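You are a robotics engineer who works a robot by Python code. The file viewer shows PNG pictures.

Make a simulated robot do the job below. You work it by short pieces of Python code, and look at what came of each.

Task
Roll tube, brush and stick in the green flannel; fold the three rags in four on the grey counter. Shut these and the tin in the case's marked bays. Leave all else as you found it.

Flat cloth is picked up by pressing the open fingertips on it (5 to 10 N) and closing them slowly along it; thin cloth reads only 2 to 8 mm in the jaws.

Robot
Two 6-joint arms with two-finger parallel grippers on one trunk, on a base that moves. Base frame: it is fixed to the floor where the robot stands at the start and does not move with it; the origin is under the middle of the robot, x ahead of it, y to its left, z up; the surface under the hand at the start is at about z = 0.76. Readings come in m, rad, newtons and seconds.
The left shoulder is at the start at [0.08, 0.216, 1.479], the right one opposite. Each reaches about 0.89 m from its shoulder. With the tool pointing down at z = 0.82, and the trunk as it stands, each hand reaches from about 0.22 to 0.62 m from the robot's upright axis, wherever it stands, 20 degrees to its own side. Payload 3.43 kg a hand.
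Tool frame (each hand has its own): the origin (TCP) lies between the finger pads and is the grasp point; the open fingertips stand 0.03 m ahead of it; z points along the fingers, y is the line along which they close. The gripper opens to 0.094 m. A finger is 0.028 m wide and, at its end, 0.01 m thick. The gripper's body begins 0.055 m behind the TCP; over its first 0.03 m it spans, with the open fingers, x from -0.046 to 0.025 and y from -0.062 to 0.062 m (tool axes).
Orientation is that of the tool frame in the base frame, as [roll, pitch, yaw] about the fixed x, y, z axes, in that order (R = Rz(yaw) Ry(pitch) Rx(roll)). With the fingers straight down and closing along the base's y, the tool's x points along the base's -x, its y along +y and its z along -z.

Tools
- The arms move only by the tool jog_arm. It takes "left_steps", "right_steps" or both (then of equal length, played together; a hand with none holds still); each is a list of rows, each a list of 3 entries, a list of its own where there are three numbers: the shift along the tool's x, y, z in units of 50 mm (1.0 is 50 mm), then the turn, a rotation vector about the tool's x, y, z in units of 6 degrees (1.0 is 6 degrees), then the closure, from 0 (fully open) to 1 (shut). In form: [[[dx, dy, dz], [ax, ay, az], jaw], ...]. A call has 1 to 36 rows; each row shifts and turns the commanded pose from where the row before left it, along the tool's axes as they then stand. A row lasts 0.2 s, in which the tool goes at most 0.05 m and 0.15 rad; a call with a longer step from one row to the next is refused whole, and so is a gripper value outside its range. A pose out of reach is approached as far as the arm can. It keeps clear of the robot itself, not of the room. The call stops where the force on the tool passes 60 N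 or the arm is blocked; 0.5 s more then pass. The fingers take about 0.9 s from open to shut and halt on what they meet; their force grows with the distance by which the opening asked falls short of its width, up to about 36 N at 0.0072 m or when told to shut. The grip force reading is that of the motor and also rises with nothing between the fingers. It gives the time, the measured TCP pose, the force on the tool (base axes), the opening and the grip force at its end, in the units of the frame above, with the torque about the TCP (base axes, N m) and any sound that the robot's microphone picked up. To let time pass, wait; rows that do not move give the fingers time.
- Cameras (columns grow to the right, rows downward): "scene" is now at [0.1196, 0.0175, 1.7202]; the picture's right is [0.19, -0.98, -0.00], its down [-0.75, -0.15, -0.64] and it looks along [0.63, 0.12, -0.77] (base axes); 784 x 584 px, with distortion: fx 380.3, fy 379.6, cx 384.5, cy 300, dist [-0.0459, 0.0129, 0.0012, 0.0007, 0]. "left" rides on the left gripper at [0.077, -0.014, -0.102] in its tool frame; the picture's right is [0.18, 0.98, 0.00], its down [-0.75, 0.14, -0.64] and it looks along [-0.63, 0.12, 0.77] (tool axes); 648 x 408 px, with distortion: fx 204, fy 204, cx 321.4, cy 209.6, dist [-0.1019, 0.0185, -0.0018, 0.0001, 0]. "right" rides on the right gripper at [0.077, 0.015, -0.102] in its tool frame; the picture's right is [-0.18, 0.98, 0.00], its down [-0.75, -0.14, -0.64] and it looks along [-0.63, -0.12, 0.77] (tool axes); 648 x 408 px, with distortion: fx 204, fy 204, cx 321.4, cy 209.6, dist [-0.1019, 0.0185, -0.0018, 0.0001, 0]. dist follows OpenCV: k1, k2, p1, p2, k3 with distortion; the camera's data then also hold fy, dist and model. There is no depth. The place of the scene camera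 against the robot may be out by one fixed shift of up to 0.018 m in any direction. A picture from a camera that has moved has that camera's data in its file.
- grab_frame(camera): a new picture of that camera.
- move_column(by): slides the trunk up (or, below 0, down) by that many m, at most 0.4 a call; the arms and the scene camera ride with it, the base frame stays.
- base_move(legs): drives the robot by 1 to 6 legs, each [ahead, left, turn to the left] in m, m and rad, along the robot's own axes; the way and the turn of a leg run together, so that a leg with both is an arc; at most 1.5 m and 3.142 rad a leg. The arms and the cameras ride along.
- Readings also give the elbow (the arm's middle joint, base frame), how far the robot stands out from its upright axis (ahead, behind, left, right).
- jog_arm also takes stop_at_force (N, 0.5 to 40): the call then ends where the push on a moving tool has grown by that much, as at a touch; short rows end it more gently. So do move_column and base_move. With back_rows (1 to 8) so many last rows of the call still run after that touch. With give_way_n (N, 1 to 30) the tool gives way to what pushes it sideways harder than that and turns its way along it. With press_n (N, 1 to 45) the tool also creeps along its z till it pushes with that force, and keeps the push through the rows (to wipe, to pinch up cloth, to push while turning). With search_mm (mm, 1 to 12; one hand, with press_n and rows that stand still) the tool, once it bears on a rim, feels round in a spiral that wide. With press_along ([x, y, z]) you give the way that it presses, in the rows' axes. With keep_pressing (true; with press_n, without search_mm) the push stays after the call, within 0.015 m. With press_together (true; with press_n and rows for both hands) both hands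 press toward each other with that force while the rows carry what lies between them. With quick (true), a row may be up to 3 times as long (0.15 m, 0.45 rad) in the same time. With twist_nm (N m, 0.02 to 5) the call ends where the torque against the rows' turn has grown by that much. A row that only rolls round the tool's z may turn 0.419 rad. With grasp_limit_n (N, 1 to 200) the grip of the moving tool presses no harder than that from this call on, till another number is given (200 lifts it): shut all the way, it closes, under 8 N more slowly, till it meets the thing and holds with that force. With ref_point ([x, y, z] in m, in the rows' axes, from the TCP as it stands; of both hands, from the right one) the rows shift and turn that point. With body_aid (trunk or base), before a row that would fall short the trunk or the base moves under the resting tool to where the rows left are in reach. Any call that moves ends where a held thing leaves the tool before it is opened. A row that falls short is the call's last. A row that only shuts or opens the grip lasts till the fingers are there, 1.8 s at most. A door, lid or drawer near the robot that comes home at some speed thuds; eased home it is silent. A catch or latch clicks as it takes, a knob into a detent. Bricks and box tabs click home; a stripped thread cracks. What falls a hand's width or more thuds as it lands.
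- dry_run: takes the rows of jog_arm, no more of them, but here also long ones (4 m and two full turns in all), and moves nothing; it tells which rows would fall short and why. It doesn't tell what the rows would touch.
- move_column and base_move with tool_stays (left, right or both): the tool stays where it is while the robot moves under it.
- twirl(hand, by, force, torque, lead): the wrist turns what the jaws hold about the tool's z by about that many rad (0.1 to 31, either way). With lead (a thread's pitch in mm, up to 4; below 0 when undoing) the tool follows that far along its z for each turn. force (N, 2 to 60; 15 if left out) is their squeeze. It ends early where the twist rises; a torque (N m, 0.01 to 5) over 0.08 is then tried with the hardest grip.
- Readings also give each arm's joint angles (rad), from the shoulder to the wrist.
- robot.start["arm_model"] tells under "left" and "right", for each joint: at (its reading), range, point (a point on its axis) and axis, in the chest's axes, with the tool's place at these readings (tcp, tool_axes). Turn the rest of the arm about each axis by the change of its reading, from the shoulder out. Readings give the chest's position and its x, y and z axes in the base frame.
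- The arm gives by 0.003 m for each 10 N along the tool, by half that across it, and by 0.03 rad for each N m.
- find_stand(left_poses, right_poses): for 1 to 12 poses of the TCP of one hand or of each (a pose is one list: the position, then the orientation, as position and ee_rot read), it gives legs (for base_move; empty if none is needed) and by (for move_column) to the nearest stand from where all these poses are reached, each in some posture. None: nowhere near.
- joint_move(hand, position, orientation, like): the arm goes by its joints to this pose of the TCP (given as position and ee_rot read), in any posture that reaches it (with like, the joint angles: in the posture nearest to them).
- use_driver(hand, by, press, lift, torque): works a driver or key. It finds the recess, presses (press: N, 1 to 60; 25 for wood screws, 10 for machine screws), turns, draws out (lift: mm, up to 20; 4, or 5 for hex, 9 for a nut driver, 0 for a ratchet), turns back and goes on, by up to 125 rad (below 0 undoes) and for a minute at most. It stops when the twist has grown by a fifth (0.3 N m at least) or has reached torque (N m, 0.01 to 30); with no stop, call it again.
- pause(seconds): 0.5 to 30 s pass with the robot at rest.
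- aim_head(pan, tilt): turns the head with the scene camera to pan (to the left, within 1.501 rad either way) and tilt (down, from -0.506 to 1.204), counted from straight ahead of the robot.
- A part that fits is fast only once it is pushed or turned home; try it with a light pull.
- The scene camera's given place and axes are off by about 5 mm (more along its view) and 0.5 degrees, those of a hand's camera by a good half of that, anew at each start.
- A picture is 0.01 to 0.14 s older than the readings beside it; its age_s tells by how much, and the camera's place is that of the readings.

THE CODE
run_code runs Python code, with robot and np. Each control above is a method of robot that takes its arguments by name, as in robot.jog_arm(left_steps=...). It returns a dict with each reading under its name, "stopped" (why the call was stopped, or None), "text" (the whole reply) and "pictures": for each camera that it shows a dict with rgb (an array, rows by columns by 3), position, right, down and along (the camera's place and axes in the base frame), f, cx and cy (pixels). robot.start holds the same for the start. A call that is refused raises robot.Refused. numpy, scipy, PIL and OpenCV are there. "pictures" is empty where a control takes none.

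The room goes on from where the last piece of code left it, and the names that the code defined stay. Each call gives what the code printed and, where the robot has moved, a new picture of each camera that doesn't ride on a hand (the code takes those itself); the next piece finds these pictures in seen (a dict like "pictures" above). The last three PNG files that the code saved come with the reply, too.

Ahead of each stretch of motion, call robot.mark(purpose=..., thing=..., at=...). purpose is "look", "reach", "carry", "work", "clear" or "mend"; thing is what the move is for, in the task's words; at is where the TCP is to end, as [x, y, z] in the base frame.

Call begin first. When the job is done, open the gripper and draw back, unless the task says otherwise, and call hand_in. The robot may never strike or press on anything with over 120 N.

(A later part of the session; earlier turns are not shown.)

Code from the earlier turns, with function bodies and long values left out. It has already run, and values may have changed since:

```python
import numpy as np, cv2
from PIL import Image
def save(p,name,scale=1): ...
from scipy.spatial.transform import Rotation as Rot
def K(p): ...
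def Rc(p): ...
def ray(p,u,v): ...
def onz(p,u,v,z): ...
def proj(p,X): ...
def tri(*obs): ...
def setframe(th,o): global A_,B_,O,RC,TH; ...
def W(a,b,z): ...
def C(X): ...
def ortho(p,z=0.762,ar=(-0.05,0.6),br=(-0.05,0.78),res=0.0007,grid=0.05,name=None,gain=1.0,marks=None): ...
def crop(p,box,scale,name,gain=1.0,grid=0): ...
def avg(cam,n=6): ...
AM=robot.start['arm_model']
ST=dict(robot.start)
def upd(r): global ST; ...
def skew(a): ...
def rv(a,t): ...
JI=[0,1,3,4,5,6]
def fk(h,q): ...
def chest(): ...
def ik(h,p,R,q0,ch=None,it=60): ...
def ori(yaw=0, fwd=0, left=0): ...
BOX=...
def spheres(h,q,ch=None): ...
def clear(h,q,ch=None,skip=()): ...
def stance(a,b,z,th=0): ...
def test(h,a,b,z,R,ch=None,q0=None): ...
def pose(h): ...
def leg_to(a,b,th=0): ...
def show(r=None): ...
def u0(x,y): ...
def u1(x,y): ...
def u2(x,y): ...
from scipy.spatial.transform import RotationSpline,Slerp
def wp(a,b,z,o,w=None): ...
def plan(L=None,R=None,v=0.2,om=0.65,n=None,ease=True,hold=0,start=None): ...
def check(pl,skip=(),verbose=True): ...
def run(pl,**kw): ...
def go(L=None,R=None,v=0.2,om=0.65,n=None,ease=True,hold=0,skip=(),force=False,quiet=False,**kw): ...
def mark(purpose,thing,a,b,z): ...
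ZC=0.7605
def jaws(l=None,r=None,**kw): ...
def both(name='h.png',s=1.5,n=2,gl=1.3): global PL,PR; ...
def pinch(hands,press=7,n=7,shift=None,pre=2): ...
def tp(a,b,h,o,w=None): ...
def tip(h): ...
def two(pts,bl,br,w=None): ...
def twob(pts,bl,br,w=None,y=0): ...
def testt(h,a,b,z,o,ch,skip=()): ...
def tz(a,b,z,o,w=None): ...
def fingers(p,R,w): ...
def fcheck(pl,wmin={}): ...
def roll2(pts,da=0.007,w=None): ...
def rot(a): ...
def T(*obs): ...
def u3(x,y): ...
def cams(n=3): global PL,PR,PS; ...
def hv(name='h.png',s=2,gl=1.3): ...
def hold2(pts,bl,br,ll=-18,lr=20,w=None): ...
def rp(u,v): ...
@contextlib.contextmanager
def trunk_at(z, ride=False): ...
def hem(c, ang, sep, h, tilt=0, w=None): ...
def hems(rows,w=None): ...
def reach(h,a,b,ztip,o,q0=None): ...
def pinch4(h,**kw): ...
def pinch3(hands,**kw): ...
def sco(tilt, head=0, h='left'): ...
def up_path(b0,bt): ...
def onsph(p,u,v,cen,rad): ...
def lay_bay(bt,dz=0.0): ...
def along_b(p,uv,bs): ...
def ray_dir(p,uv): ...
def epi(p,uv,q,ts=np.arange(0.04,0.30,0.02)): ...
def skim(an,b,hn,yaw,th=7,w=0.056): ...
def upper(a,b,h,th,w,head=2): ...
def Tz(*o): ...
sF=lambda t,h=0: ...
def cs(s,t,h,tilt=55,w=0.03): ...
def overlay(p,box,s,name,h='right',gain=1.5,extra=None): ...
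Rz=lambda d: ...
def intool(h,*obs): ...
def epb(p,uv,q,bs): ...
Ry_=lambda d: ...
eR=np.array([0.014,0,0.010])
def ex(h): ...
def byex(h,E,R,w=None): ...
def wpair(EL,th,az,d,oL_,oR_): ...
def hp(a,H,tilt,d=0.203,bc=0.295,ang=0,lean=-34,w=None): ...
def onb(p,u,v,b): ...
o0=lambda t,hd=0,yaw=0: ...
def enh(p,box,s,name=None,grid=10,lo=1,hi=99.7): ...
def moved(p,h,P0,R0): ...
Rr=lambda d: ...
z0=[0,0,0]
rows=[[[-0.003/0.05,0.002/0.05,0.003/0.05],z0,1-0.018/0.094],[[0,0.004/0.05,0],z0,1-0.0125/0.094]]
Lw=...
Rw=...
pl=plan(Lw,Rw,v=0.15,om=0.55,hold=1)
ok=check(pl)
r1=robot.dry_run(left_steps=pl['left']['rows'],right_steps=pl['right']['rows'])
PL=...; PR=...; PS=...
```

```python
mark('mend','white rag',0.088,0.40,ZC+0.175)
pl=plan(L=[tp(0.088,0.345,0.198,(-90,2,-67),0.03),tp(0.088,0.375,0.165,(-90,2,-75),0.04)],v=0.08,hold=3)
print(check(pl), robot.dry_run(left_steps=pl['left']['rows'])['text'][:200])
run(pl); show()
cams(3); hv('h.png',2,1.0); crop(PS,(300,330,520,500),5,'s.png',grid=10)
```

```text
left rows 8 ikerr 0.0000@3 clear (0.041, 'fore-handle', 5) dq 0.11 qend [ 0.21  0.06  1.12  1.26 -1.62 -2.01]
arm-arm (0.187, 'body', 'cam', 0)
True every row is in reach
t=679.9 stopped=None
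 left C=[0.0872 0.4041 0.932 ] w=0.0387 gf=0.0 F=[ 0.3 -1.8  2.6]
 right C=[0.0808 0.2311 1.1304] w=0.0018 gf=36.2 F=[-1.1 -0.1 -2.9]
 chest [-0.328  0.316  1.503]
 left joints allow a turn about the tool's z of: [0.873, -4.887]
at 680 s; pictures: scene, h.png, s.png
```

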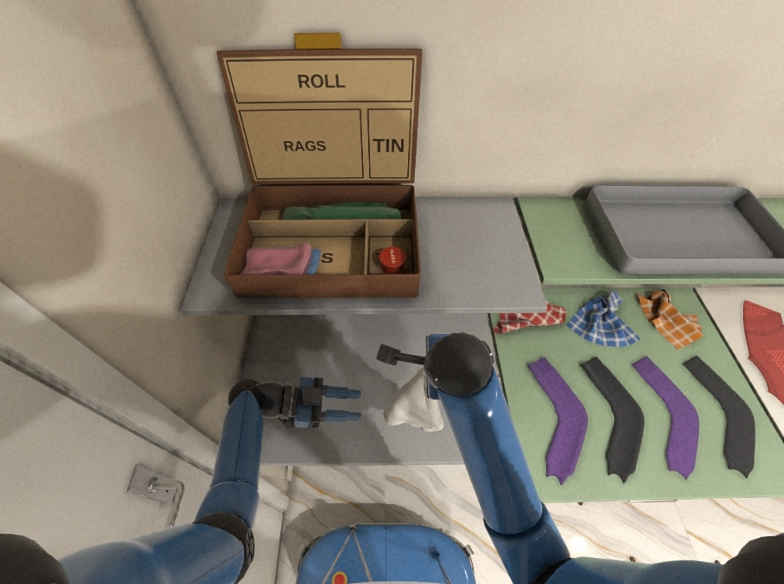

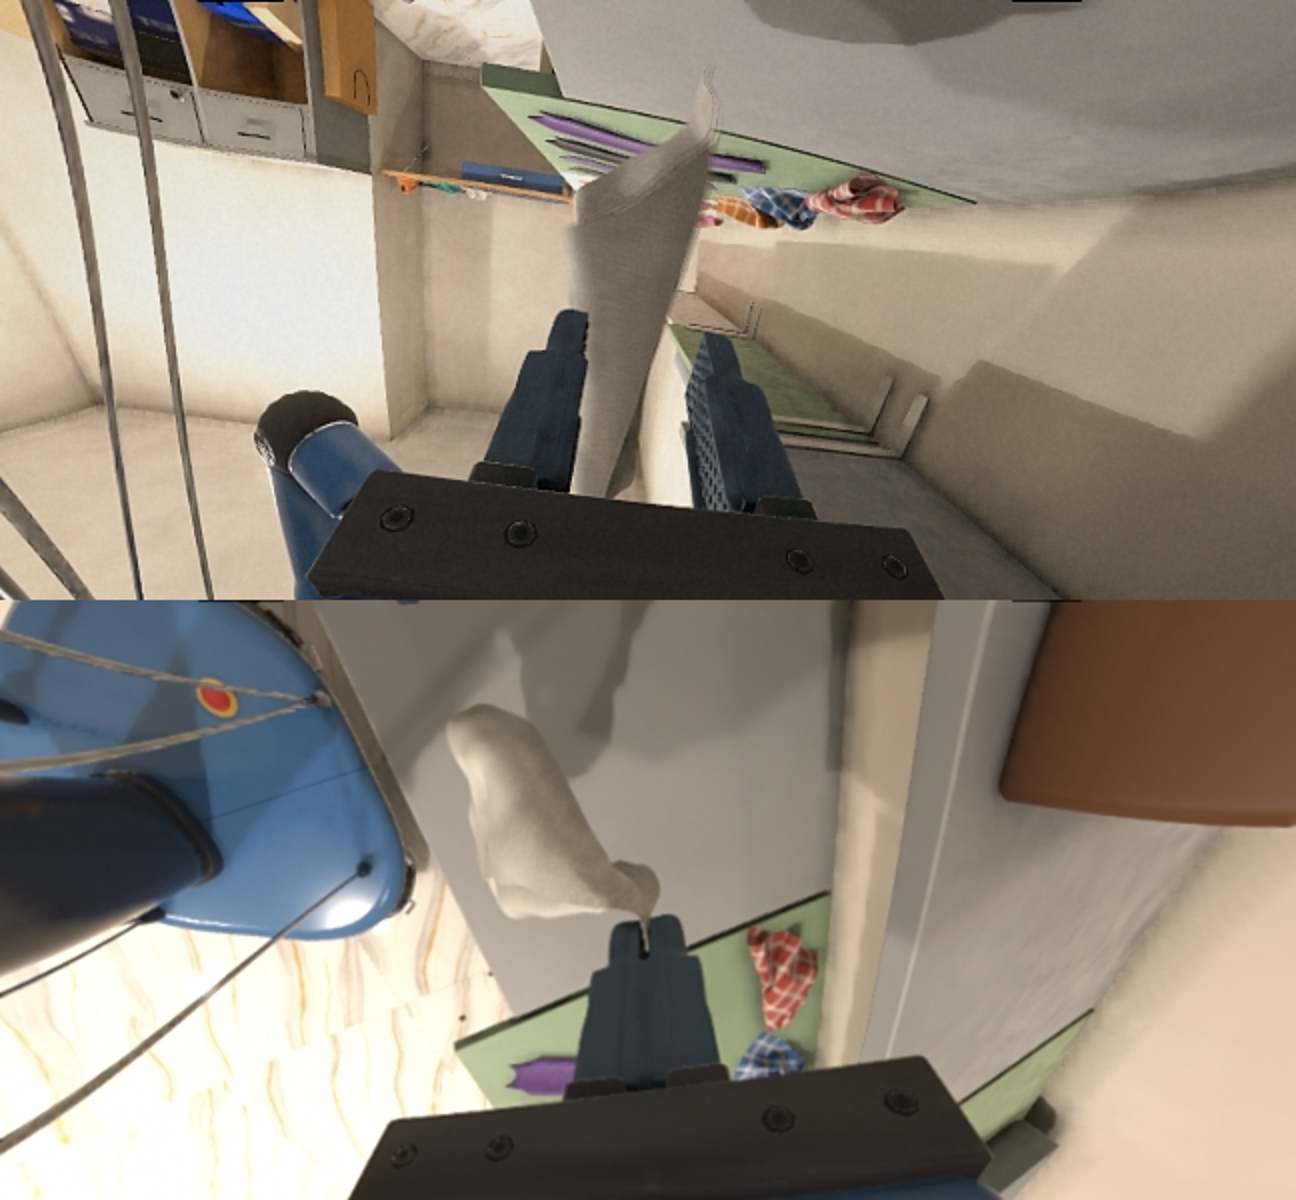

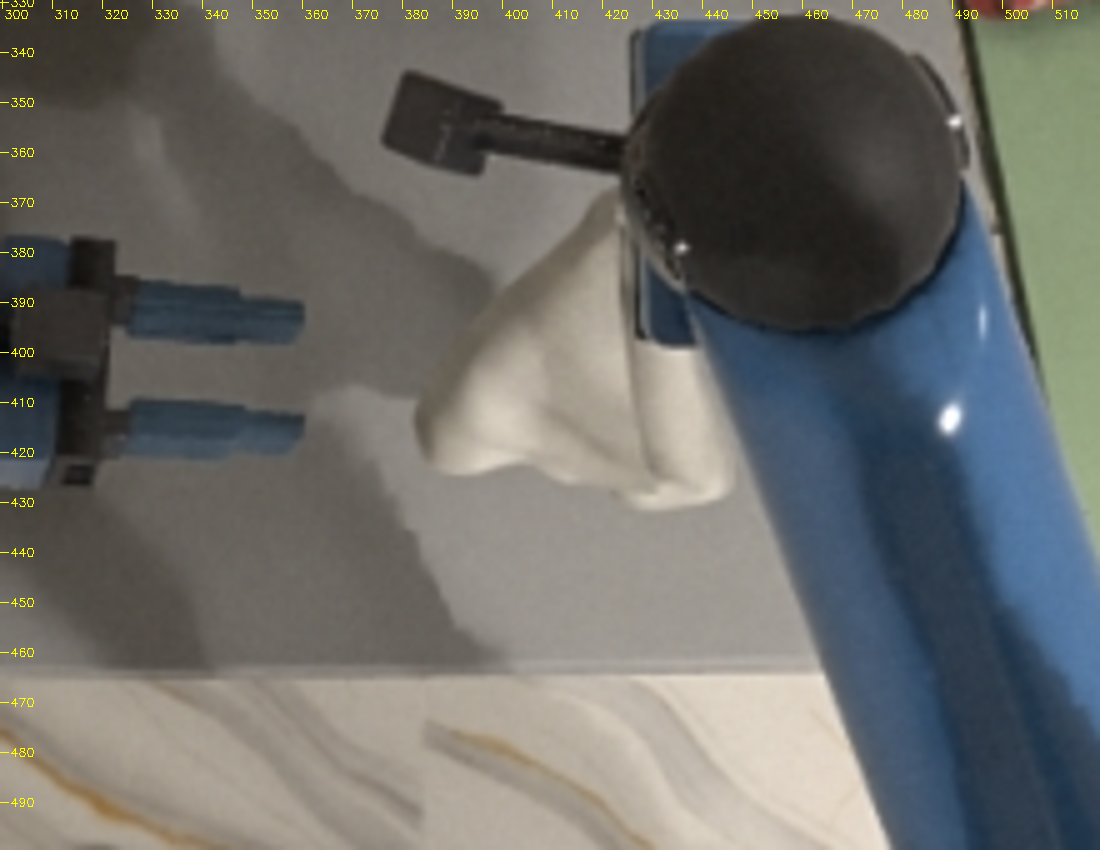

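```python
import time
time.sleep(2.0)
cams(5)
enh(PL,(250,20,400,260),5,'l.png'); enh(PR,(200,30,360,190),6,'r.png'); enh(PS,(360,350,470,450),9,'s.png')
```

```text
at 683 s; pictures: l.png, r.png, s.png
```

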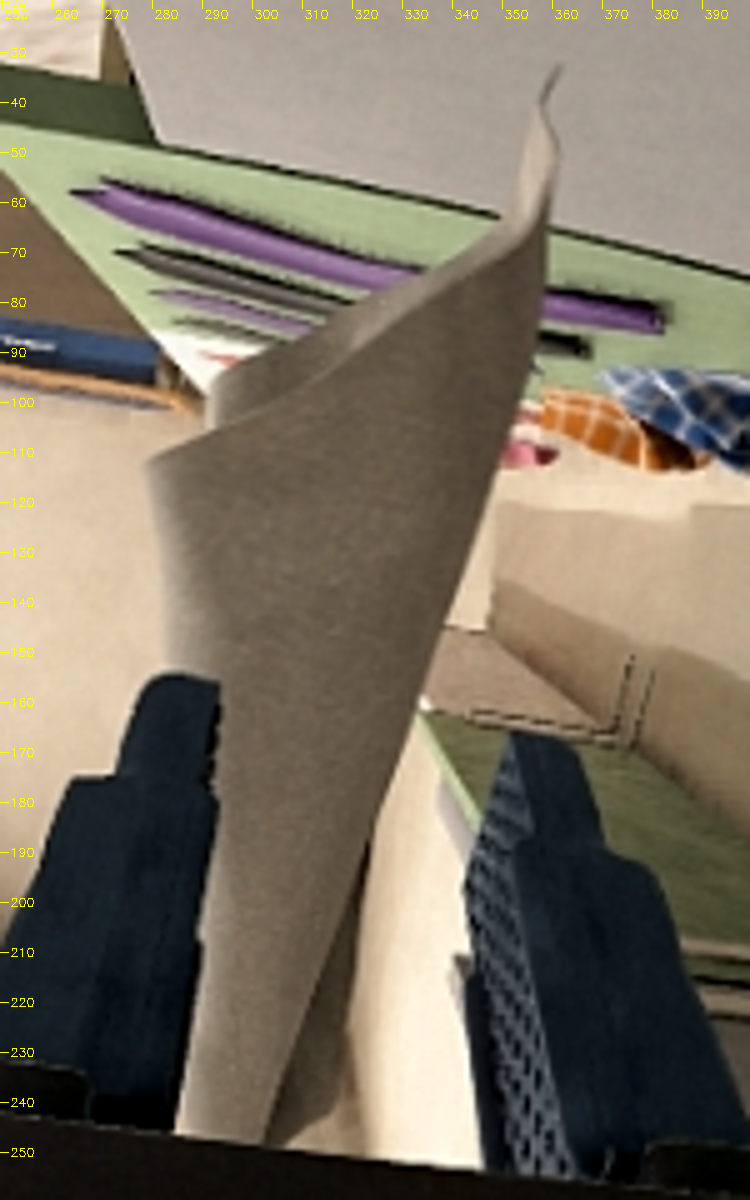

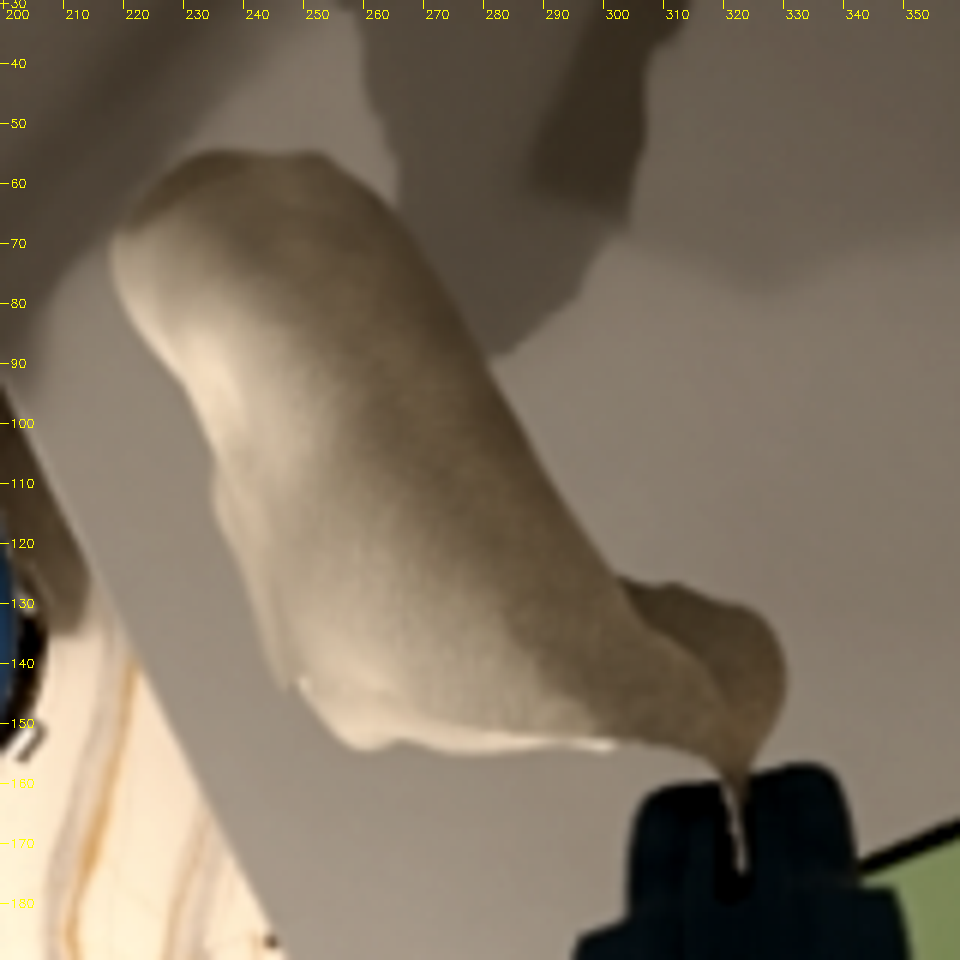

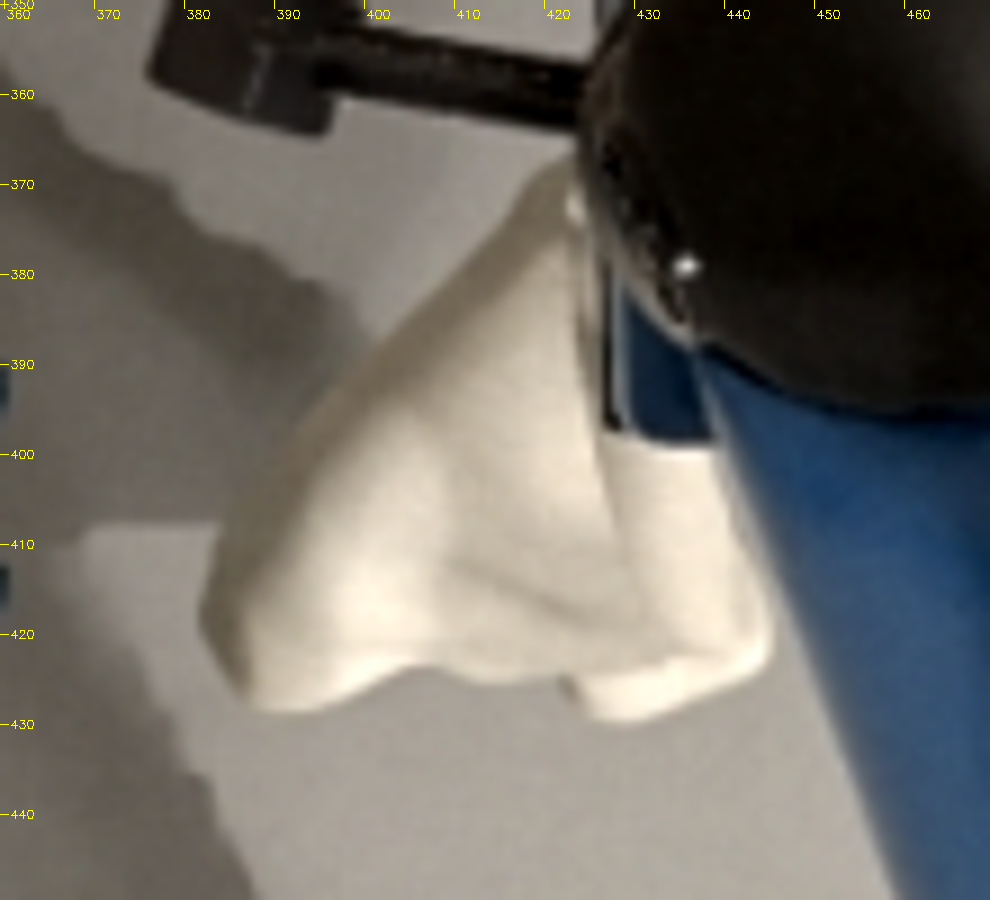

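```python
print('corner1',T((PR,248,144),(PS,430,422)))
print('corner1b',T((PR,248,144),(PS,422,425)))
print('bulge',T((PR,219,71),(PS,388,428),(PL,279,112)))
print('flap2 bulge',T((PR,260,154),(PS,440,426),(PL,291,96)))
print('low', onb(PL,361,33,0.25),onb(PL,361,33,0.27))
print(BOX)
print(np.array(ST['right_joint angles'])[JI],np.array(ST['left_joint angles'])[JI])
for h in('left','right'): print([np.round(j['range'],2) for j in AM[h]['joints']] if 'joints' in AM[h] else AM[h].keys())
```

```text
corner1 (array([0.052, 0.216, 0.149]), [0.0023, 0.0023])
corner1b (array([0.048, 0.227, 0.162]), [0.0113, 0.0113])
bulge (array([0.049, 0.311, 0.124]), [0.0055, 0.0033, 0.0028])
flap2 bulge (array([0.057, 0.183, 0.102]), [0.012, 0.0061, 0.0099])
low [0.1197 0.25   0.0249] [0.116  0.27   0.0323]
{'shelf': ([0.198, -0.9, 1.1059999999999999], [0.6, 0.8, 1.13]), 'wall': ([0.53, -1, 0], [1, 1, 2]), 'lwall': ([-2, 0.715, 0], [1, 1, 2]), 'handle': ([-0.23, 0.655, 1.0], [-0.07, 0.72, 1.04]), 'lid': ([0.49, 0.25, 1.2], [0.53, 0.612, 1.49]), 'counter': ([0, -1, 0.72], [0.6, 0.8, 0.7605]), 'cfront': ([0.224, 0.25, 1.13], [0.232, 0.612, 1.204]), 'cback': ([0.476, 0.25, 1.13], [0.484, 0.612, 1.204]), 'cright': ([0.224, 0.25, 1.13], [0.486, 0.259, 1.204]), 'cleft': ([0.224, 0.604, 1.13], [0.486, 0.612, 1.204]), 'cdiv': ([0.388, 0.25, 1.13], [0.394, 0.612, 1.183]), 'cdiv2': ([0.224, 0.356, 1.13], [0.397, 0.362, 1.183]), 'brk1': ([0.22, 0.0, 1.088], [0.6, 0.06, 1.13]), 'brk2': ([0.22, 0.65, 1.088], [0.6, 0.71, 1.13])}
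[-0.489 -0.068  2.349 -0.206 -1.901  1.957] [ 0.206  0.054  1.121  1.257 -1.621 -2.005]
dict_keys(['at', 'range', 'point', 'axis', 'slides', 'tcp', 'tool_axes'])
dict_keys(['at', 'range', 'point', 'axis', 'slides', 'tcp', 'tool_axes'])
at 683 s; pictures: none, as the robot has not moved
```

```python
print(np.round(AM['right']['range'],2),np.round(AM['left']['range'],2),JI)
E0=ex('right'); print(E0)
cor=np.array([0.052,0.216,0.149])
for ang in(-40,-55,-70,-85,-100):
  for (a,b) in((0.085,0.245),(0.10,0.2),(0.10,0.30)):
    Rr=Rz(ang)@ori(-90,24,0)
    pl=plan(R=[byex('right',[a,b,0.36],Rr)])
    print(ang,a,b,end=' ');check(pl)
```

```text
[[-1.87  1.87]
 [-1.15  2.16]
 [ 0.    0.  ]
 [ 0.03  2.57]
 [-2.86  2.86]
 [-2.01  2.01]
 [-3.    3.  ]] [[-1.87  1.87]
 [-1.15  2.16]
 [ 0.    0.  ]
 [ 0.03  2.57]
 [-2.86  2.86]
 [-2.01  2.01]
 [-3.    3.  ]] [0, 1, 3, 4, 5, 6]
[0.08489011 0.24506683 0.3607354 ]
-40 0.085 0.245 right rows 7 ikerr 0.0336@7 clear (0.1, 'cam-cfront', 7) dq 0.12 qend [-0.64  0.04  2.23 -0.48 -2.01  2.62]
arm-arm (0.227, 'upper', 'fore', 7)
-40 0.1 0.2 right rows 7 ikerr 0.0180@7 clear (0.086, 'cam-cfront', 7) dq 0.10 qend [-0.49  0.01  2.26 -0.44 -2.01  2.51]
arm-arm (0.255, 'body', 'cam', 0)
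-40 0.1 0.3 right rows 7 ikerr 0.0363@7 clear (0.086, 'cam-cfront', 7) dq 0.14 qend [-0.73  0.16  2.08 -0.49 -2.01  2.72]
arm-arm (0.195, 'body', 'body', 7)
-55 0.085 0.245 right rows 9 ikerr 0.0669@9 clear (0.083, 'cam-cfront', 9) dq 0.13 qend [-0.66  0.1   2.17 -0.53 -2.01  2.86]
arm-arm (0.22, 'body', 'body', 9)
-55 0.1 0.2 right rows 9 ikerr 0.0502@9 clear (0.068, 'cam-cfront', 9) dq 0.11 qend [-0.52  0.07  2.2  -0.51 -2.01  2.74]
arm-arm (0.25, 'body', 'body', 7)
-55 0.1 0.3 right rows 9 ikerr 0.0673@9 clear (0.071, 'cam-cfront', 9) dq 0.14 qend [-0.75  0.21  2.01 -0.53 -2.01  2.95]
arm-arm (0.19, 'body', 'body', 9)
-70 0.085 0.245 right rows 11 ikerr 0.1028@11 clear (0.072, 'cam-cfront', 11) dq 0.13 qend [-0.67  0.16  2.09 -0.57 -2.01  3.  ]
arm-arm (0.215, 'body', 'body', 11)
-70 0.1 0.2 right rows 11 ikerr 0.0843@11 clear (0.058, 'cam-cfront', 11) dq 0.11 qend [-0.53  0.13  2.14 -0.55 -2.01  2.97]
arm-arm (0.243, 'body', 'body', 9)
-70 0.1 0.3 right rows 11 ikerr 0.1084@11 clear (0.059, 'cam-cfront', 11) dq 0.14 qend [-0.76  0.28  1.93 -0.57 -2.01  3.  ]
arm-arm (0.186, 'body', 'body', 11)
-85 0.085 0.245 right rows 13 ikerr 0.1541@13 clear (0.06, 'cam-cfront', 13) dq 0.13 qend [-0.68  0.23  2.01 -0.62 -2.01  3.  ]
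arm-arm (0.21, 'body', 'body', 13)
-85 0.1 0.2 right rows 13 ikerr 0.1273@13 clear (0.05, 'cam-cfront', 13) dq 0.12 qend [-0.55  0.2   2.06 -0.6  -2.01  3.  ]
arm-arm (0.238, 'body', 'body', 9)
-85 0.1 0.3 right rows 13 ikerr 0.1654@13 clear (0.046, 'cam-cfront', 13) dq 0.14 qend [-0.76  0.35  1.83 -0.6  -2.01  3.  ]
arm-arm (0.182, 'body', 'body', 13)
-100 0.085 0.245 right rows 15 ikerr 0.2123@15 clear (0.049, 'cam-cfront', 15) dq 0.13 qend [-0.69  0.3   1.9  -0.66 -2.01  3.  ]
arm-arm (0.204, 'body', 'body', 15)
-100 0.1 0.2 right rows 15 ikerr 0.1830@15 clear (0.042, 'cam-cfront', 15) dq 0.12 qend [-0.56  0.27  1.96 -0.65 -2.01  3.  ]
arm-arm (0.234, 'body', 'body', 9)
-100 0.1 0.3 right rows 15 ikerr 0.2269@15 clear (0.032, 'cam-cfront', 15) dq 0.14 qend [-0.76  0.42  1.71 -0.61 -2.01  3.  ]
arm-arm (0.176, 'body', 'body', 15)
at 683 s; pictures: none, as the robot has not moved
```

```python
for (a,b,yw,tl,ln) in((0.13,0.27,-145,20,0),(0.13,0.22,-150,20,-5),(0.13,0.22,-155,18,-5),(0.13,0.20,-160,18,-10),(0.13,0.27,-145,15,0)):
    pl=plan(R=[byex('right',[a,b,0.355],ori(yw,tl,ln))])
    print(a,b,yw,tl,ln,end=' ');check(pl); print(robot.dry_run(right_steps=pl['right']['rows'])['text'][:150])
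def hd(head,tilt,roll=0):
    return Rz(head)@ori(roll,tilt,0)
for (a,b,head,tl) in((0.09,0.27,0,60),(0.09,0.27,20,60),(0.09,0.23,0,60),(0.09,0.23,20,55),(0.09,0.23,0,75),(0.05,0.23,10,55)):
    pl=plan(L=[tp(0.05,0.36,0.16,hd(-50,tl)),tp(a,b,0.15,hd(head,tl))])
    print(a,b,head,tl,end=' ');check(pl); print(robot.dry_run(left_steps=pl['left']['rows'])['text'][:250])
```

```text
0.13 0.27 -145 20 0 right rows 9 ikerr 0.0001@1 clear (0.063, 'cam-cfront', 9) dq 0.13 qend [-0.5   0.07  2.17 -0.18 -1.93  2.94]
arm-arm (0.224, 'body', 'body', 9)
every row is in reach
0.13 0.22 -150 20 -5 right rows 9 ikerr 0.0001@1 clear (0.06, 'cam-cfront', 9) dq 0.12 qend [-0.41  0.04  2.22 -0.23 -1.95  2.9 ]
arm-arm (0.25, 'body', 'body', 9)
every row is in reach
0.13 0.22 -155 18 -5 right rows 10 ikerr 0.0001@1 clear (0.055, 'cam-cfront', 10) dq 0.12 qend [-0.41  0.06  2.2  -0.22 -1.99  2.99]
arm-arm (0.249, 'body', 'body', 7)
every row is in reach
0.13 0.2 -160 18 -10 right rows 11 ikerr 0.0017@11 clear (0.056, 'cam-cright', 11) dq 0.11 qend [-0.41  0.05  2.2  -0.31 -2.    3.  ]
arm-arm (0.253, 'body', 'body', 6)
every row is in reach
0.13 0.27 -145 15 0 right rows 9 ikerr 0.0042@9 clear (0.052, 'cam-cfront', 9) dq 0.13 qend [-0.48  0.12  2.14 -0.13 -2.01  2.94]
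arm-arm (0.227, 'body', 'body', 9)
every row is in reach
0.09 0.27 0 60 left rows 14 ikerr 0.0001@9 clear (0.037, 'fore-handle', 1) dq 1.24 qend [-1.1  -0.12  1.45 -1.1  -1.04  1.55]
arm-arm (0.122, 'fore', 'fore', 14)
left hand would fall short: row 9, 14 (row 9: the arm can't take that pose from this posture; short by 0.004 m and 0.035 rad; no clear posture reaches the last pose from here; it does with the base -0.1 m ahead and 0.0 to the left; it does with the t
0.09 0.27 20 60 left rows 16 ikerr 0.0001@5 clear (0.034, 'upper-lwall', 10) dq 1.21 qend [-1.16  0.08  1.24 -1.07 -1.39  1.76]
arm-arm (0.09, 'fore', 'fore', 16)
left hand would fall short: row 9, 10, 11, 15, 16 (row 9: the arm can't take that pose from this posture; short by 0.009 m and 0.105 rad; no clear posture reaches the last pose from here; it does with the base -0.1 m ahead and 0.0 to the left; it doe
0.09 0.23 0 60 left rows 14 ikerr 0.0001@5 clear (0.037, 'fore-handle', 1) dq 1.29 qend [-1.15 -0.02  1.34 -1.1  -1.09  1.58]
arm-arm (0.1, 'fore', 'fore', 14)
left hand would fall short: row 9, 10, 14 (row 9: the arm can't take that pose from this posture; short by 0.014 m and 0.087 rad; no clear posture reaches the last pose from here; it does with the base -0.1 m ahead and 0.0 to the left; it does with t
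0.09 0.23 20 55 left rows 17 ikerr 0.0001@5 clear (0.038, 'fore-handle', 1) dq 0.75 qend [-1.17  0.17  1.17 -0.98 -1.4   1.73]
arm-arm (0.065, 'fore', 'fore', 17)
left hand would fall short: row 14, 15, 16, 17 (row 14: the arm would meet the robot's body; short by 0.021 m and 0.122 rad; no clear posture reaches the last pose from here; it does with the base -0.071 m ahead and -0.071 to the left; it does with t
0.09 0.23 0 75 left rows 13 ikerr 0.1422@11 clear (0.033, 'fore-handle', 2) dq 1.79 qend [-1.22  0.04  1.08  1.67  1.14 -1.19]
arm-arm (0.124, 'fore', 'upper', 13)
left hand would fall short: row 8, 9, 10, 11, 12, 13 (row 8: joint 4 at its end (1 is at the shoulder); short by 0.007 m and 0.052 rad; no clear posture reaches the last pose from here; it does with the base -0.071 m ahead and -0.071 to the left; it 
0.05 0.23 10 55 left rows 15 ikerr 0.0001@13 clear (0.035, 'upper-lwall', 10) dq 0.87 qend [-1.26  0.03  1.35 -0.98 -1.35  1.65]
arm-arm (0.056, 'fore', 'upper', 15)
left hand would fall short: row 12, 13, 14, 15 (row 12: the arm would meet the robot's body; short by 0.013 m and 0.07 rad; no clear posture reaches the last pose from here; it does with the base -0.071 m ahead and -0.071 to the left; it does with th
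at 685 s; pictures: scene
```

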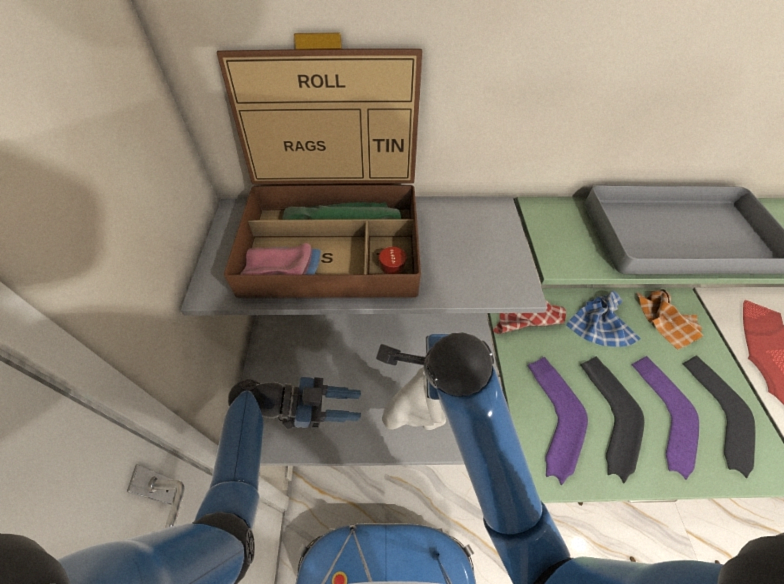

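```python
from scipy.optimize import minimize
import scipy.sparse as sp
def mkcloth(n=15,S=0.24):
    g=np.linspace(0,S,n); U,V=np.meshgrid(g,g,indexing='ij'); uv=np.c_[U.ravel(),V.ravel()]
    idx=lambda i,j:i*n+j
    tris=[]
    for i in range(n-1):
        for j in range(n-1):
            if (i+j)%2==0: tris+=[(idx(i,j),idx(i+1,j),idx(i+1,j+1)),(idx(i,j),idx(i+1,j+1),idx(i,j+1))]
            else: tris+=[(idx(i,j),idx(i+1,j),idx(i,j+1)),(idx(i+1,j),idx(i+1,j+1),idx(i,j+1))]
    ed={}
    for t in tris:
        for k in range(3): ed.setdefault(tuple(sorted((t[k],t[(k+1)%3]))),[]).append(t[(k+2)%3])
    E=np.array(list(ed)); L0=np.linalg.norm(uv[E[:,0]]-uv[E[:,1]],axis=1)
    cot=lambda a,b:np.dot(a,b)/abs(a[0]*b[1]-a[1]*b[0])
    r=[];c=[];v=[];k=0; ar=(S/(n-1))**2
    for (i,j),o in ed.items():
        if len(o)<2: continue
        x0,x1,x2,x3=uv[[i,j,o[0],o[1]]]; e0=x1-x0;e1=x2-x0;e2=x3-x0;e3=x2-x1;e4=x3-x1
        c01,c02,c03,c04=cot(e0,e1),cot(e0,e2),cot(-e0,e3),cot(-e0,e4)
        K=np.array([c03+c04,c01+c02,-c01-c03,-c02-c04])*np.sqrt(1/ar)
        r+=[k]*4;c+=[i,j,o[0],o[1]];v+=list(K);k+=1
    Kb=sp.csr_matrix((v,(r,c)),shape=(k,n*n)); m=np.zeros(n*n)
    for t in tris: m[list(t)]+=ar/6
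    return dict(n=n,uv=uv,E=E,L0=L0,Q=(Kb.T@Kb).tocsr(),m=m,tris=np.array(tris),diag=L0>S/(n-1)*1.2)
def settle(cl,X,Pc,Rc_,lb,ks=3.0,kd=1.0,it=3000):
    # units: weight per area =1 ; B=lb^3 ; Pc,Rc_ tool pose in counter frame (h up)
    uv=cl['uv']; fix=np.where((uv[:,0]<0.02)&(uv[:,1]<0.02))[0]
    X=X.copy(); X[fix]=Pc+(Rc_@np.c_[uv[fix,0]-0.006,0*fix,uv[fix,1]+0.011].T).T
    fr=np.setdiff1d(np.arange(len(uv)),fix); E=cl['E']; kk=np.where(cl['diag'],kd,ks); Q=cl['Q']*lb**3
    def f(x):
        X[fr]=x.reshape(-1,3); d=X[E[:,0]]-X[E[:,1]]; l=np.linalg.norm(d,axis=1); s=l-cl['L0']
        QX=Q@X; pen=np.minimum(X[:,2],0)
        e=0.5*(kk*s*s).sum()+0.5*(X*QX).sum()+(cl['m']*X[:,2]).sum()+0.5*(pen*pen).sum()
        gd=(kk*s/l)[:,None]*d; G=QX.copy()
        for a in range(3): G[:,a]+=np.bincount(E[:,0],gd[:,a],len(X))-np.bincount(E[:,1],gd[:,a],len(X))
        G[:,2]+=cl['m']+pen
        return e*1e4,G[fr].ravel()*1e4
    r=minimize(f,X[fr].ravel(),jac=True,method='L-BFGS-B',options=dict(maxiter=it,maxfun=it*2,maxcor=20,ftol=1e-13,gtol=1e-6))
    X[fr]=r.x.reshape(-1,3); return X
def cpose(P,R): return C(P)-[0,0,ZC],RC.T@R
def draw(cl,Xs,name,labels=None):
    n=cl['n']; ims=[]
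    for k,X in enumerate(Xs):
        im=np.full((620,300,3),255,np.uint8); c=X[0]
        top=lambda p:(int(150-(p[1]-c[1])*1300),int(150-(p[0]-c[0])*1300))
        fro=lambda p:(int(150-(p[1]-c[1])*800),int(310+(c[2]-p[2])*800))
        G=X.reshape(n,n,3)
        for f in(top,fro):
            for line,col in((G[:,0],(255,0,0)),(G[0,:],(0,0,255)),(G[-1,:],(255,140,0)),(G[:,-1],(0,170,170))):
                cv2.polylines(im,[np.array([f(p) for p in line])],False,col,2)
            cv2.circle(im,f(G[-1,0]),5,(255,0,0),-1);cv2.circle(im,f(G[0,-1]),5,(0,0,255),-1)
        if labels: cv2.putText(im,str(labels[k]),(5,15),0,0.45,(0,0,0),1)
        ims.append(im)
    Image.fromarray(np.hstack(ims)).save(name)
cl=mkcloth(15); Pc,Rc0=cpose(*pose('right'))
res=[];t0=time.time()
for lb in(0.012,0.018,0.025,0.035):
    uv=cl['uv']; r=np.linalg.norm(uv,axis=1); th=np.arctan2(uv[:,0],uv[:,1]+1e-9)-np.pi/4
    s=0.26; ph=th/s
    X=Pc+Rc0@[0,0,0.011]+np.c_[r*s*np.cos(ph),r*s*np.sin(ph),-r*np.sqrt(1-s*s)]
    X=settle(cl,X,Pc,Rc0,lb); res.append(X); G=X.reshape(15,15,3); print(lb,G[-1,0].round(3),G[0,-1].round(3),G[-1,-1].round(3),G[-1,:,1].max().round(3),time.time()-t0)
draw(cl,res,'m.png',(0.012,0.018,0.025,0.035))
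```

```text
0.012 [0.133 0.2   0.131] [0.023 0.228 0.123] [ 0.103  0.291 -0.   ] 0.291 0.7669565677642822
0.018 [0.08  0.158 0.136] [0.03  0.186 0.125] [ 0.11   0.297 -0.001] 0.297 1.3862099647521973
0.025 [0.012 0.169 0.145] [0.067 0.144 0.131] [ 0.095  0.26  -0.001] 0.288 1.9780452251434326
0.035 [-0.056  0.269  0.169] [0.142 0.112 0.153] [ 0.081  0.247 -0.002] 0.294 2.871649980545044
at 685 s; pictures: m.png
```

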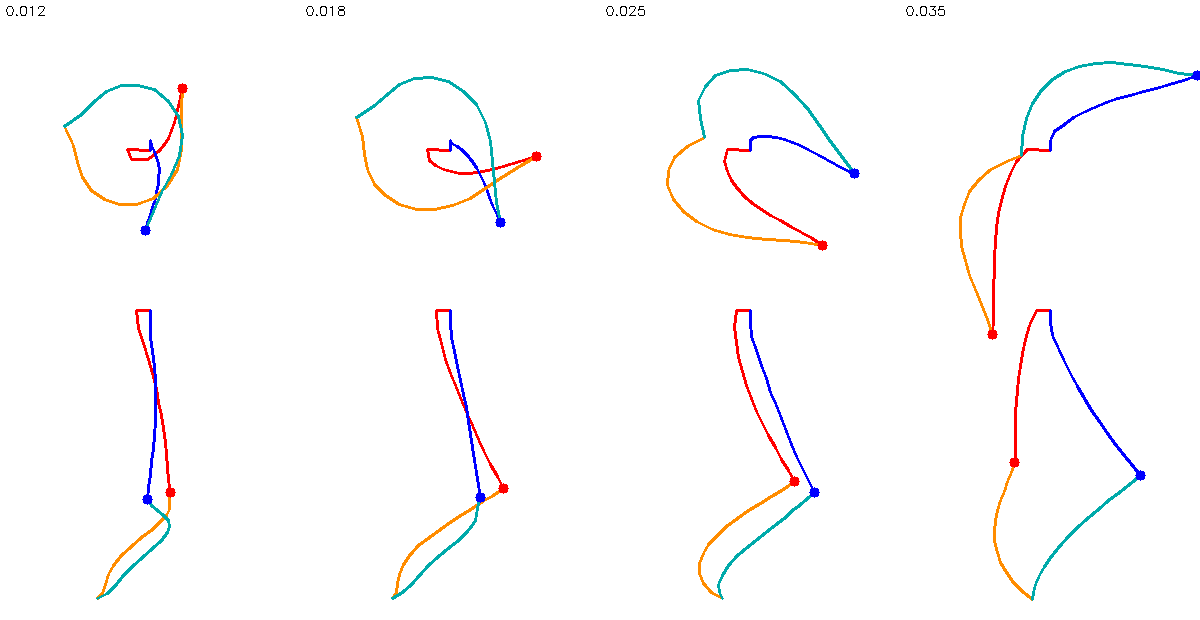

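```python
from scipy.spatial import cKDTree
def dense(cl,k=2):
    n=cl['n']; m=(n-1)*k+1; r=[];c=[];v=[];q=0
    for i in range(m):
        for j in range(m):
            i0=min(i//k,n-2);j0=min(j//k,n-2);s=i/k-i0;t=j/k-j0
            for (di,dj,w) in((0,0,(1-s)*(1-t)),(1,0,s*(1-t)),(0,1,(1-s)*t),(1,1,s*t)):
                if w>0: r.append(q);c.append((i0+di)*n+j0+dj);v.append(w)
            q+=1
    cl['D']=sp.csr_matrix((v,(r,c)),shape=(q,n*n)); cl['duv']=cl['D']@cl['uv']; cl['DT']=cl['D'].T.tocsr()
def step(cl,X,fixes,lb,mu=0.7,ks=8.0,kd=2.0,it=300,visc=3.0,rad=0.009):
    uv=cl['uv']; X0=X.copy(); X=X.copy(); fix=np.concatenate([f[0] for f in fixes])
    for f_ in fixes: X[f_[0]]=f_[1]
    fr=np.setdiff1d(np.arange(len(uv)),fix); E=cl['E']; kk=np.where(cl['diag'],kd,ks); Q=cl['Q']*lb**3; m=cl['m']; kc=0.5
    Y=cl['D']@X0; pr=cKDTree(Y).query_pairs(rad+0.014,output_type='ndarray'); pr=pr[np.linalg.norm(cl['duv'][pr[:,0]]-cl['duv'][pr[:,1]],axis=1)>0.03]
    N=mu*kc*np.maximum(-X0[:,2],0); eps=0.0006; N_=len(X); M=len(Y)
    def f(x):
        X[fr]=x.reshape(-1,3); d=X[E[:,0]]-X[E[:,1]]; l=np.sqrt((d*d).sum(1)); s=l-cl['L0']
        QX=Q@X; pen=np.minimum(X[:,2],0); dx=X-X0; sl=np.sqrt(dx[:,0]**2+dx[:,1]**2+eps**2)
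        e=0.5*(kk*s*s).sum()+0.5*(X*QX).sum()+(m*X[:,2]).sum()+0.5*kc*(pen*pen).sum()+(N*sl).sum()+0.5*visc*(m[:,None]*dx*dx).sum()
        gd=(kk*s/l)[:,None]*d; G=QX+visc*m[:,None]*dx
        for a in range(3): G[:,a]+=np.bincount(E[:,0],gd[:,a],N_)-np.bincount(E[:,1],gd[:,a],N_)
        G[:,2]+=m+kc*pen; G[:,:2]+=(N/sl)[:,None]*dx[:,:2]
        if len(pr):
            Y=cl['D']@X; dd=Y[pr[:,0]]-Y[pr[:,1]]; ll=np.sqrt((dd*dd).sum(1))+1e-9; k=ll<rad
            if k.any():
                o=rad-ll[k]; e+=0.5*0.3*(o*o).sum(); g=(-0.3*o/ll[k])[:,None]*dd[k]
                G+=cl['DT']@np.stack([np.bincount(pr[k,0],g[:,a],M)-np.bincount(pr[k,1],g[:,a],M) for a in range(3)],1)
        return e*1e4,G[fr].ravel()*1e4
    r=minimize(f,X[fr].ravel(),jac=True,method='L-BFGS-B',options=dict(maxiter=it,maxfun=it*2,maxcor=10,ftol=1e-13,gtol=1e-6))
    X[fr]=r.x.reshape(-1,3); return X
def fx0(cl,Pc,Rc_):
    uv=cl['uv']; fix=np.where((uv[:,0]<0.02)&(uv[:,1]<0.02))[0]
    return fix,Pc+(Rc_@np.c_[uv[fix,0]-0.006,0*fix,uv[fix,1]+0.011].T).T
cl=mkcloth(15,0.232); dense(cl)
Xi=settle(cl,res[2],Pc,Rc0,0.025,ks=8,kd=2)
outs=[];t0=time.time();X=Xi
for lb in(0.023,0.021,0.019,0.017):
    for i in range(12): X=step(cl,X,[fx0(cl,Pc,Rc0)],lb)
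    outs.append(X); G=X.reshape(15,15,3); print(lb,G[-1,0].round(3),G[0,-1].round(3),G[-1,-1].round(3),G[-1,:,1].max().round(3),time.time()-t0)
draw(cl,outs,'m.png',(0.023,0.021,0.019,0.017))
```

```text
0.023 [0.051 0.149 0.165] [0.087 0.155 0.142] [0.086 0.284 0.023] 0.285 1.3498876094818115
0.021 [0.069 0.152 0.162] [0.067 0.165 0.139] [0.088 0.285 0.023] 0.286 2.1662917137145996
0.019 [0.063 0.15  0.163] [0.058 0.173 0.138] [0.091 0.284 0.023] 0.285 3.157186269760132
0.017 [0.083 0.159 0.158] [0.048 0.206 0.133] [0.092 0.28  0.023] 0.281 3.9975030422210693
at 685 s; pictures: m.png
```

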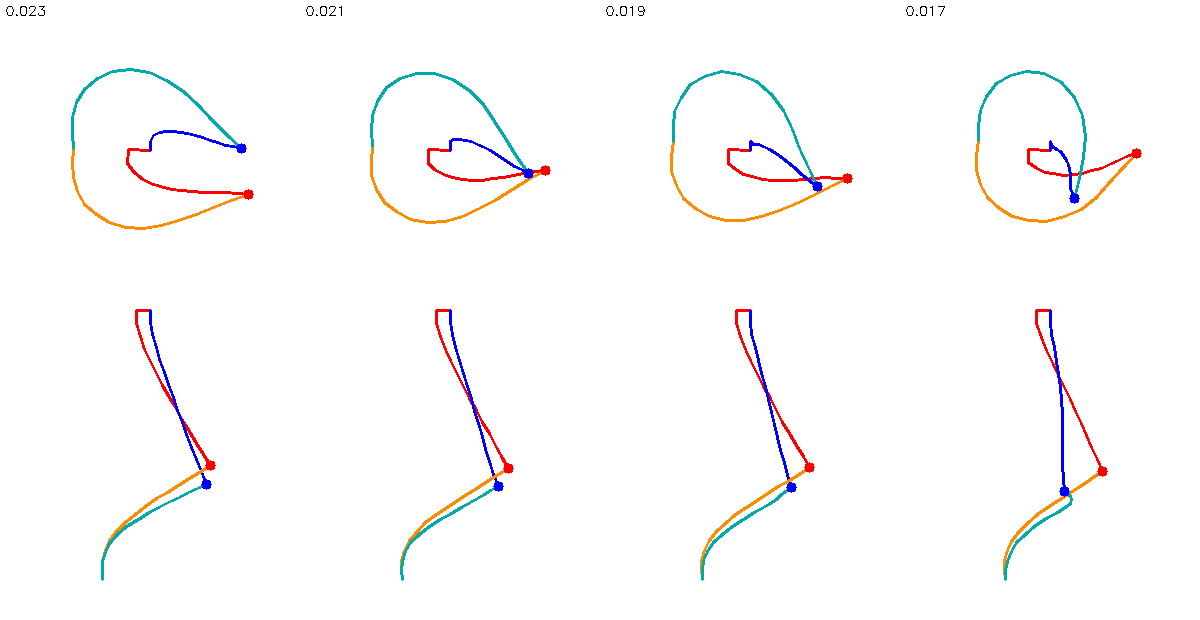

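```python
def rend(cl,X,view='top',c=None,sz=260,s=620,lab=''):
    im=np.full((sz,sz,3),235,np.uint8); c=X.mean(0) if c is None else c
    if view=='top': M=np.array([[0,-1,0],[-1,0,0],[0,0,1.]])
    elif view=='front': M=np.array([[0,-1,0],[0,0,-1],[-1,0,0.]])
    else: M=np.array([[-1,0,0],[0,0,-1],[0,1,0.]])
    Y=(X-c)@M.T; P=(Y[:,:2]*s+sz/2); T_=cl['tris']; nr=np.cross(Y[T_[:,1]]-Y[T_[:,0]],Y[T_[:,2]]-Y[T_[:,0]]); nr/=np.linalg.norm(nr,axis=1)[:,None]+1e-12
    for k in np.argsort(Y[T_][:,:,2].mean(1)):
        g=0.45+0.55*abs(nr[k,2]); col=np.array([200,200,120] if nr[k,2]>0 else [130,170,230])*g
        cv2.fillConvexPoly(im,P[T_[k]].round().astype(int),col.tolist())
    n=cl['n'];G=P.reshape(n,n,2).round().astype(int)
    for line,col in((G[:,0],(255,0,0)),(G[0,:],(0,0,255)),(G[-1,:],(255,140,0)),(G[:,-1],(0,140,140))): cv2.polylines(im,[np.ascontiguousarray(line)],False,col,1)
    cv2.circle(im,tuple(map(int,G[-1,0])),4,(255,0,0),-1);cv2.circle(im,tuple(map(int,G[0,-1])),4,(0,0,255),-1);cv2.circle(im,tuple(map(int,G[0,0])),4,(0,0,0),-1)
    cv2.putText(im,lab,(3,12),0,0.4,(0,0,0),1); cv2.rectangle(im,(0,0),(sz-1,sz-1),(0,0,0),1); return im
def simpath(cl,X,keys,lb,ds=0.008,mu=0.7):
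    out=[]
    for (p0,R0),(p1,R1) in zip(keys[:-1],keys[1:]):
        N=max(2,int(max(np.linalg.norm(p1-p0)/ds,Rot.from_matrix(R0.T@R1).magnitude()/0.08))); sl=Slerp([0,1],Rot.from_matrix([R0,R1]))
        for t in np.linspace(0,1,N+1)[1:]: X=step(cl,X,[fx0(cl,p0+(p1-p0)*t,sl(t).as_matrix())],lb,mu=mu,it=200)
        for k in range(3): X=step(cl,X,[fx0(cl,p1,R1)],lb,mu=mu,it=200)
        out.append(X)
    return out
rows=[];t0=time.time()
for hd_ in(-100,80):
  for lb,X in((0.021,outs[1]),(0.017,outs[3])):
    u=np.array([np.cos(np.radians(hd_)),np.sin(np.radians(hd_)),0]); z=np.array([0,0,1.])
    keys=[(Pc,Rc0)]+[(Pc+u*d-z*h,Rc0) for d,h in((0.01,0.03),(0.07,0.08),(0.12,0.14),(0.17,0.2),(0.22,0.27),(0.25,0.32))]
    o=simpath(cl,X,keys,lb); rows.append(np.hstack([rend(cl,x,lab='%d %.3f h%.2f'%(hd_,lb,x[0,2])) for x in o[1:]])); print(time.time()-t0)
Image.fromarray(np.vstack(rows)).save('m.png')
```

```text
4.2657997608184814
10.286049604415894
17.86077904701233
25.955833673477173
at 685 s; pictures: m.png
```

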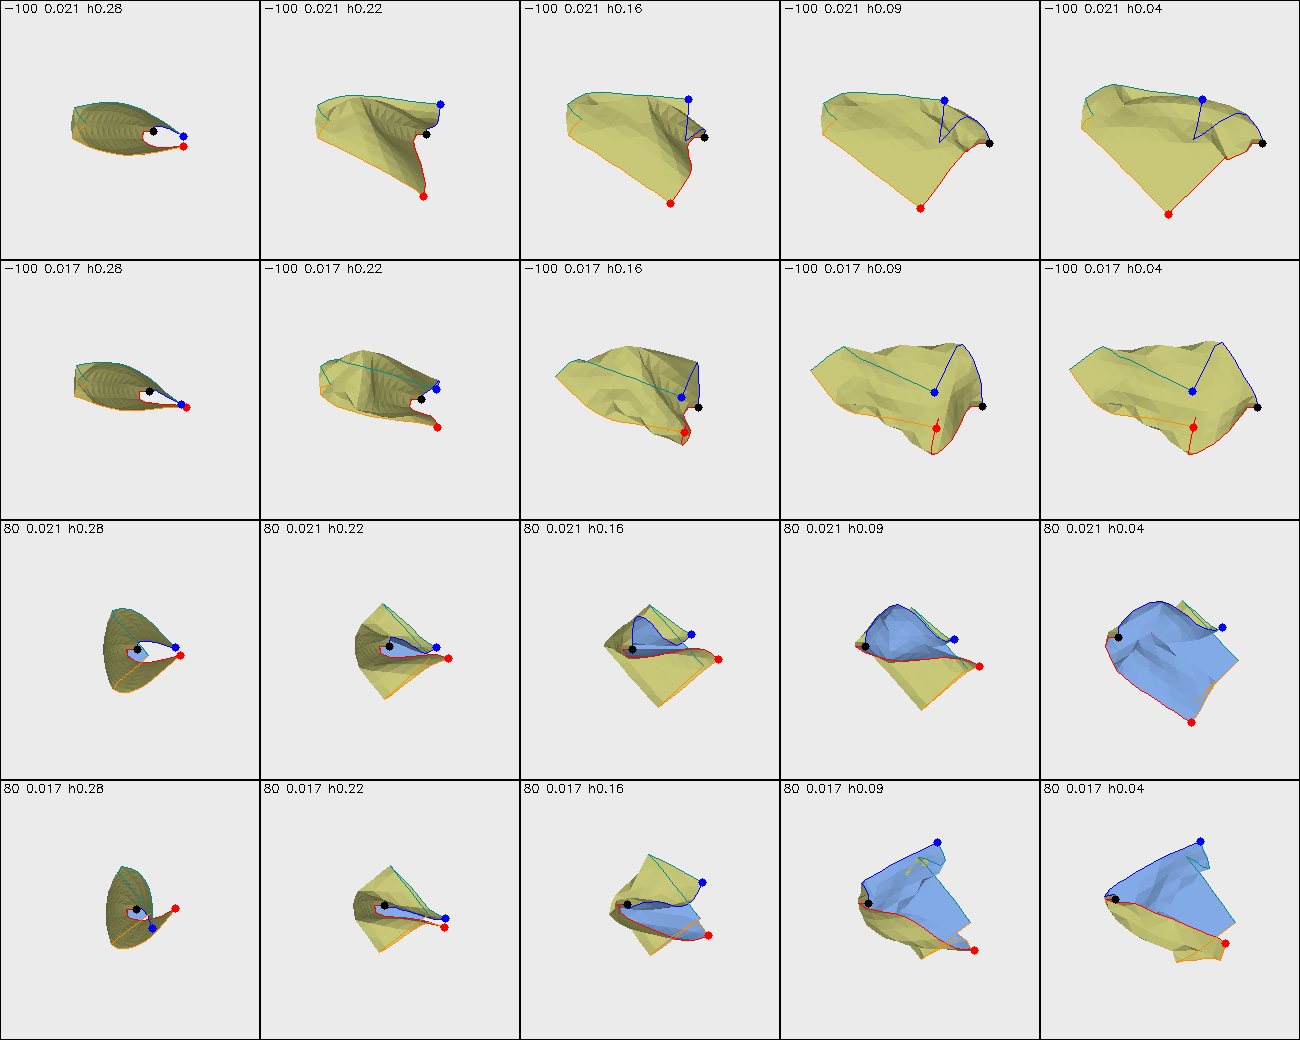

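```python
X=outs[3]
for i in range(15): X=step(cl,X,[fx0(cl,Pc,Rc0)],0.015)
X15=X
rows=[];t0=time.time()
profs={'A':((0.005,0.03),(0.03,0.07),(0.05,0.10),(0.07,0.13),(0.09,0.16),(0.11,0.19)),
       'B':((0.01,0.03),(0.06,0.06),(0.11,0.09),(0.15,0.12),(0.18,0.15),(0.2,0.18))}
for pn,pf in profs.items():
  for lb,X in((0.019,outs[2]),(0.017,outs[3]),(0.015,X15)):
    hd_=-100
    u=np.array([np.cos(np.radians(hd_)),np.sin(np.radians(hd_)),0]); z=np.array([0,0,1.])
    keys=[(Pc,Rc0)]+[(Pc+u*d-z*h,Rc0) for d,h in pf]
    o=simpath(cl,X,keys,lb); rows.append(np.hstack([rend(cl,x,sz=220,lab='%s %.3f h%.2f c%.3f'%(pn,lb,x[0,2],x[14*15,2])) for x in o[1:]]+[rend(cl,o[-2],'front',sz=220)])); print(time.time()-t0)
Image.fromarray(np.vstack(rows)).save('m.png')
```

```text
3.3480560779571533
7.004327297210693
10.43711543083191
12.982657194137573
15.72751760482788
18.698290824890137
at 685 s; pictures: m.png
```

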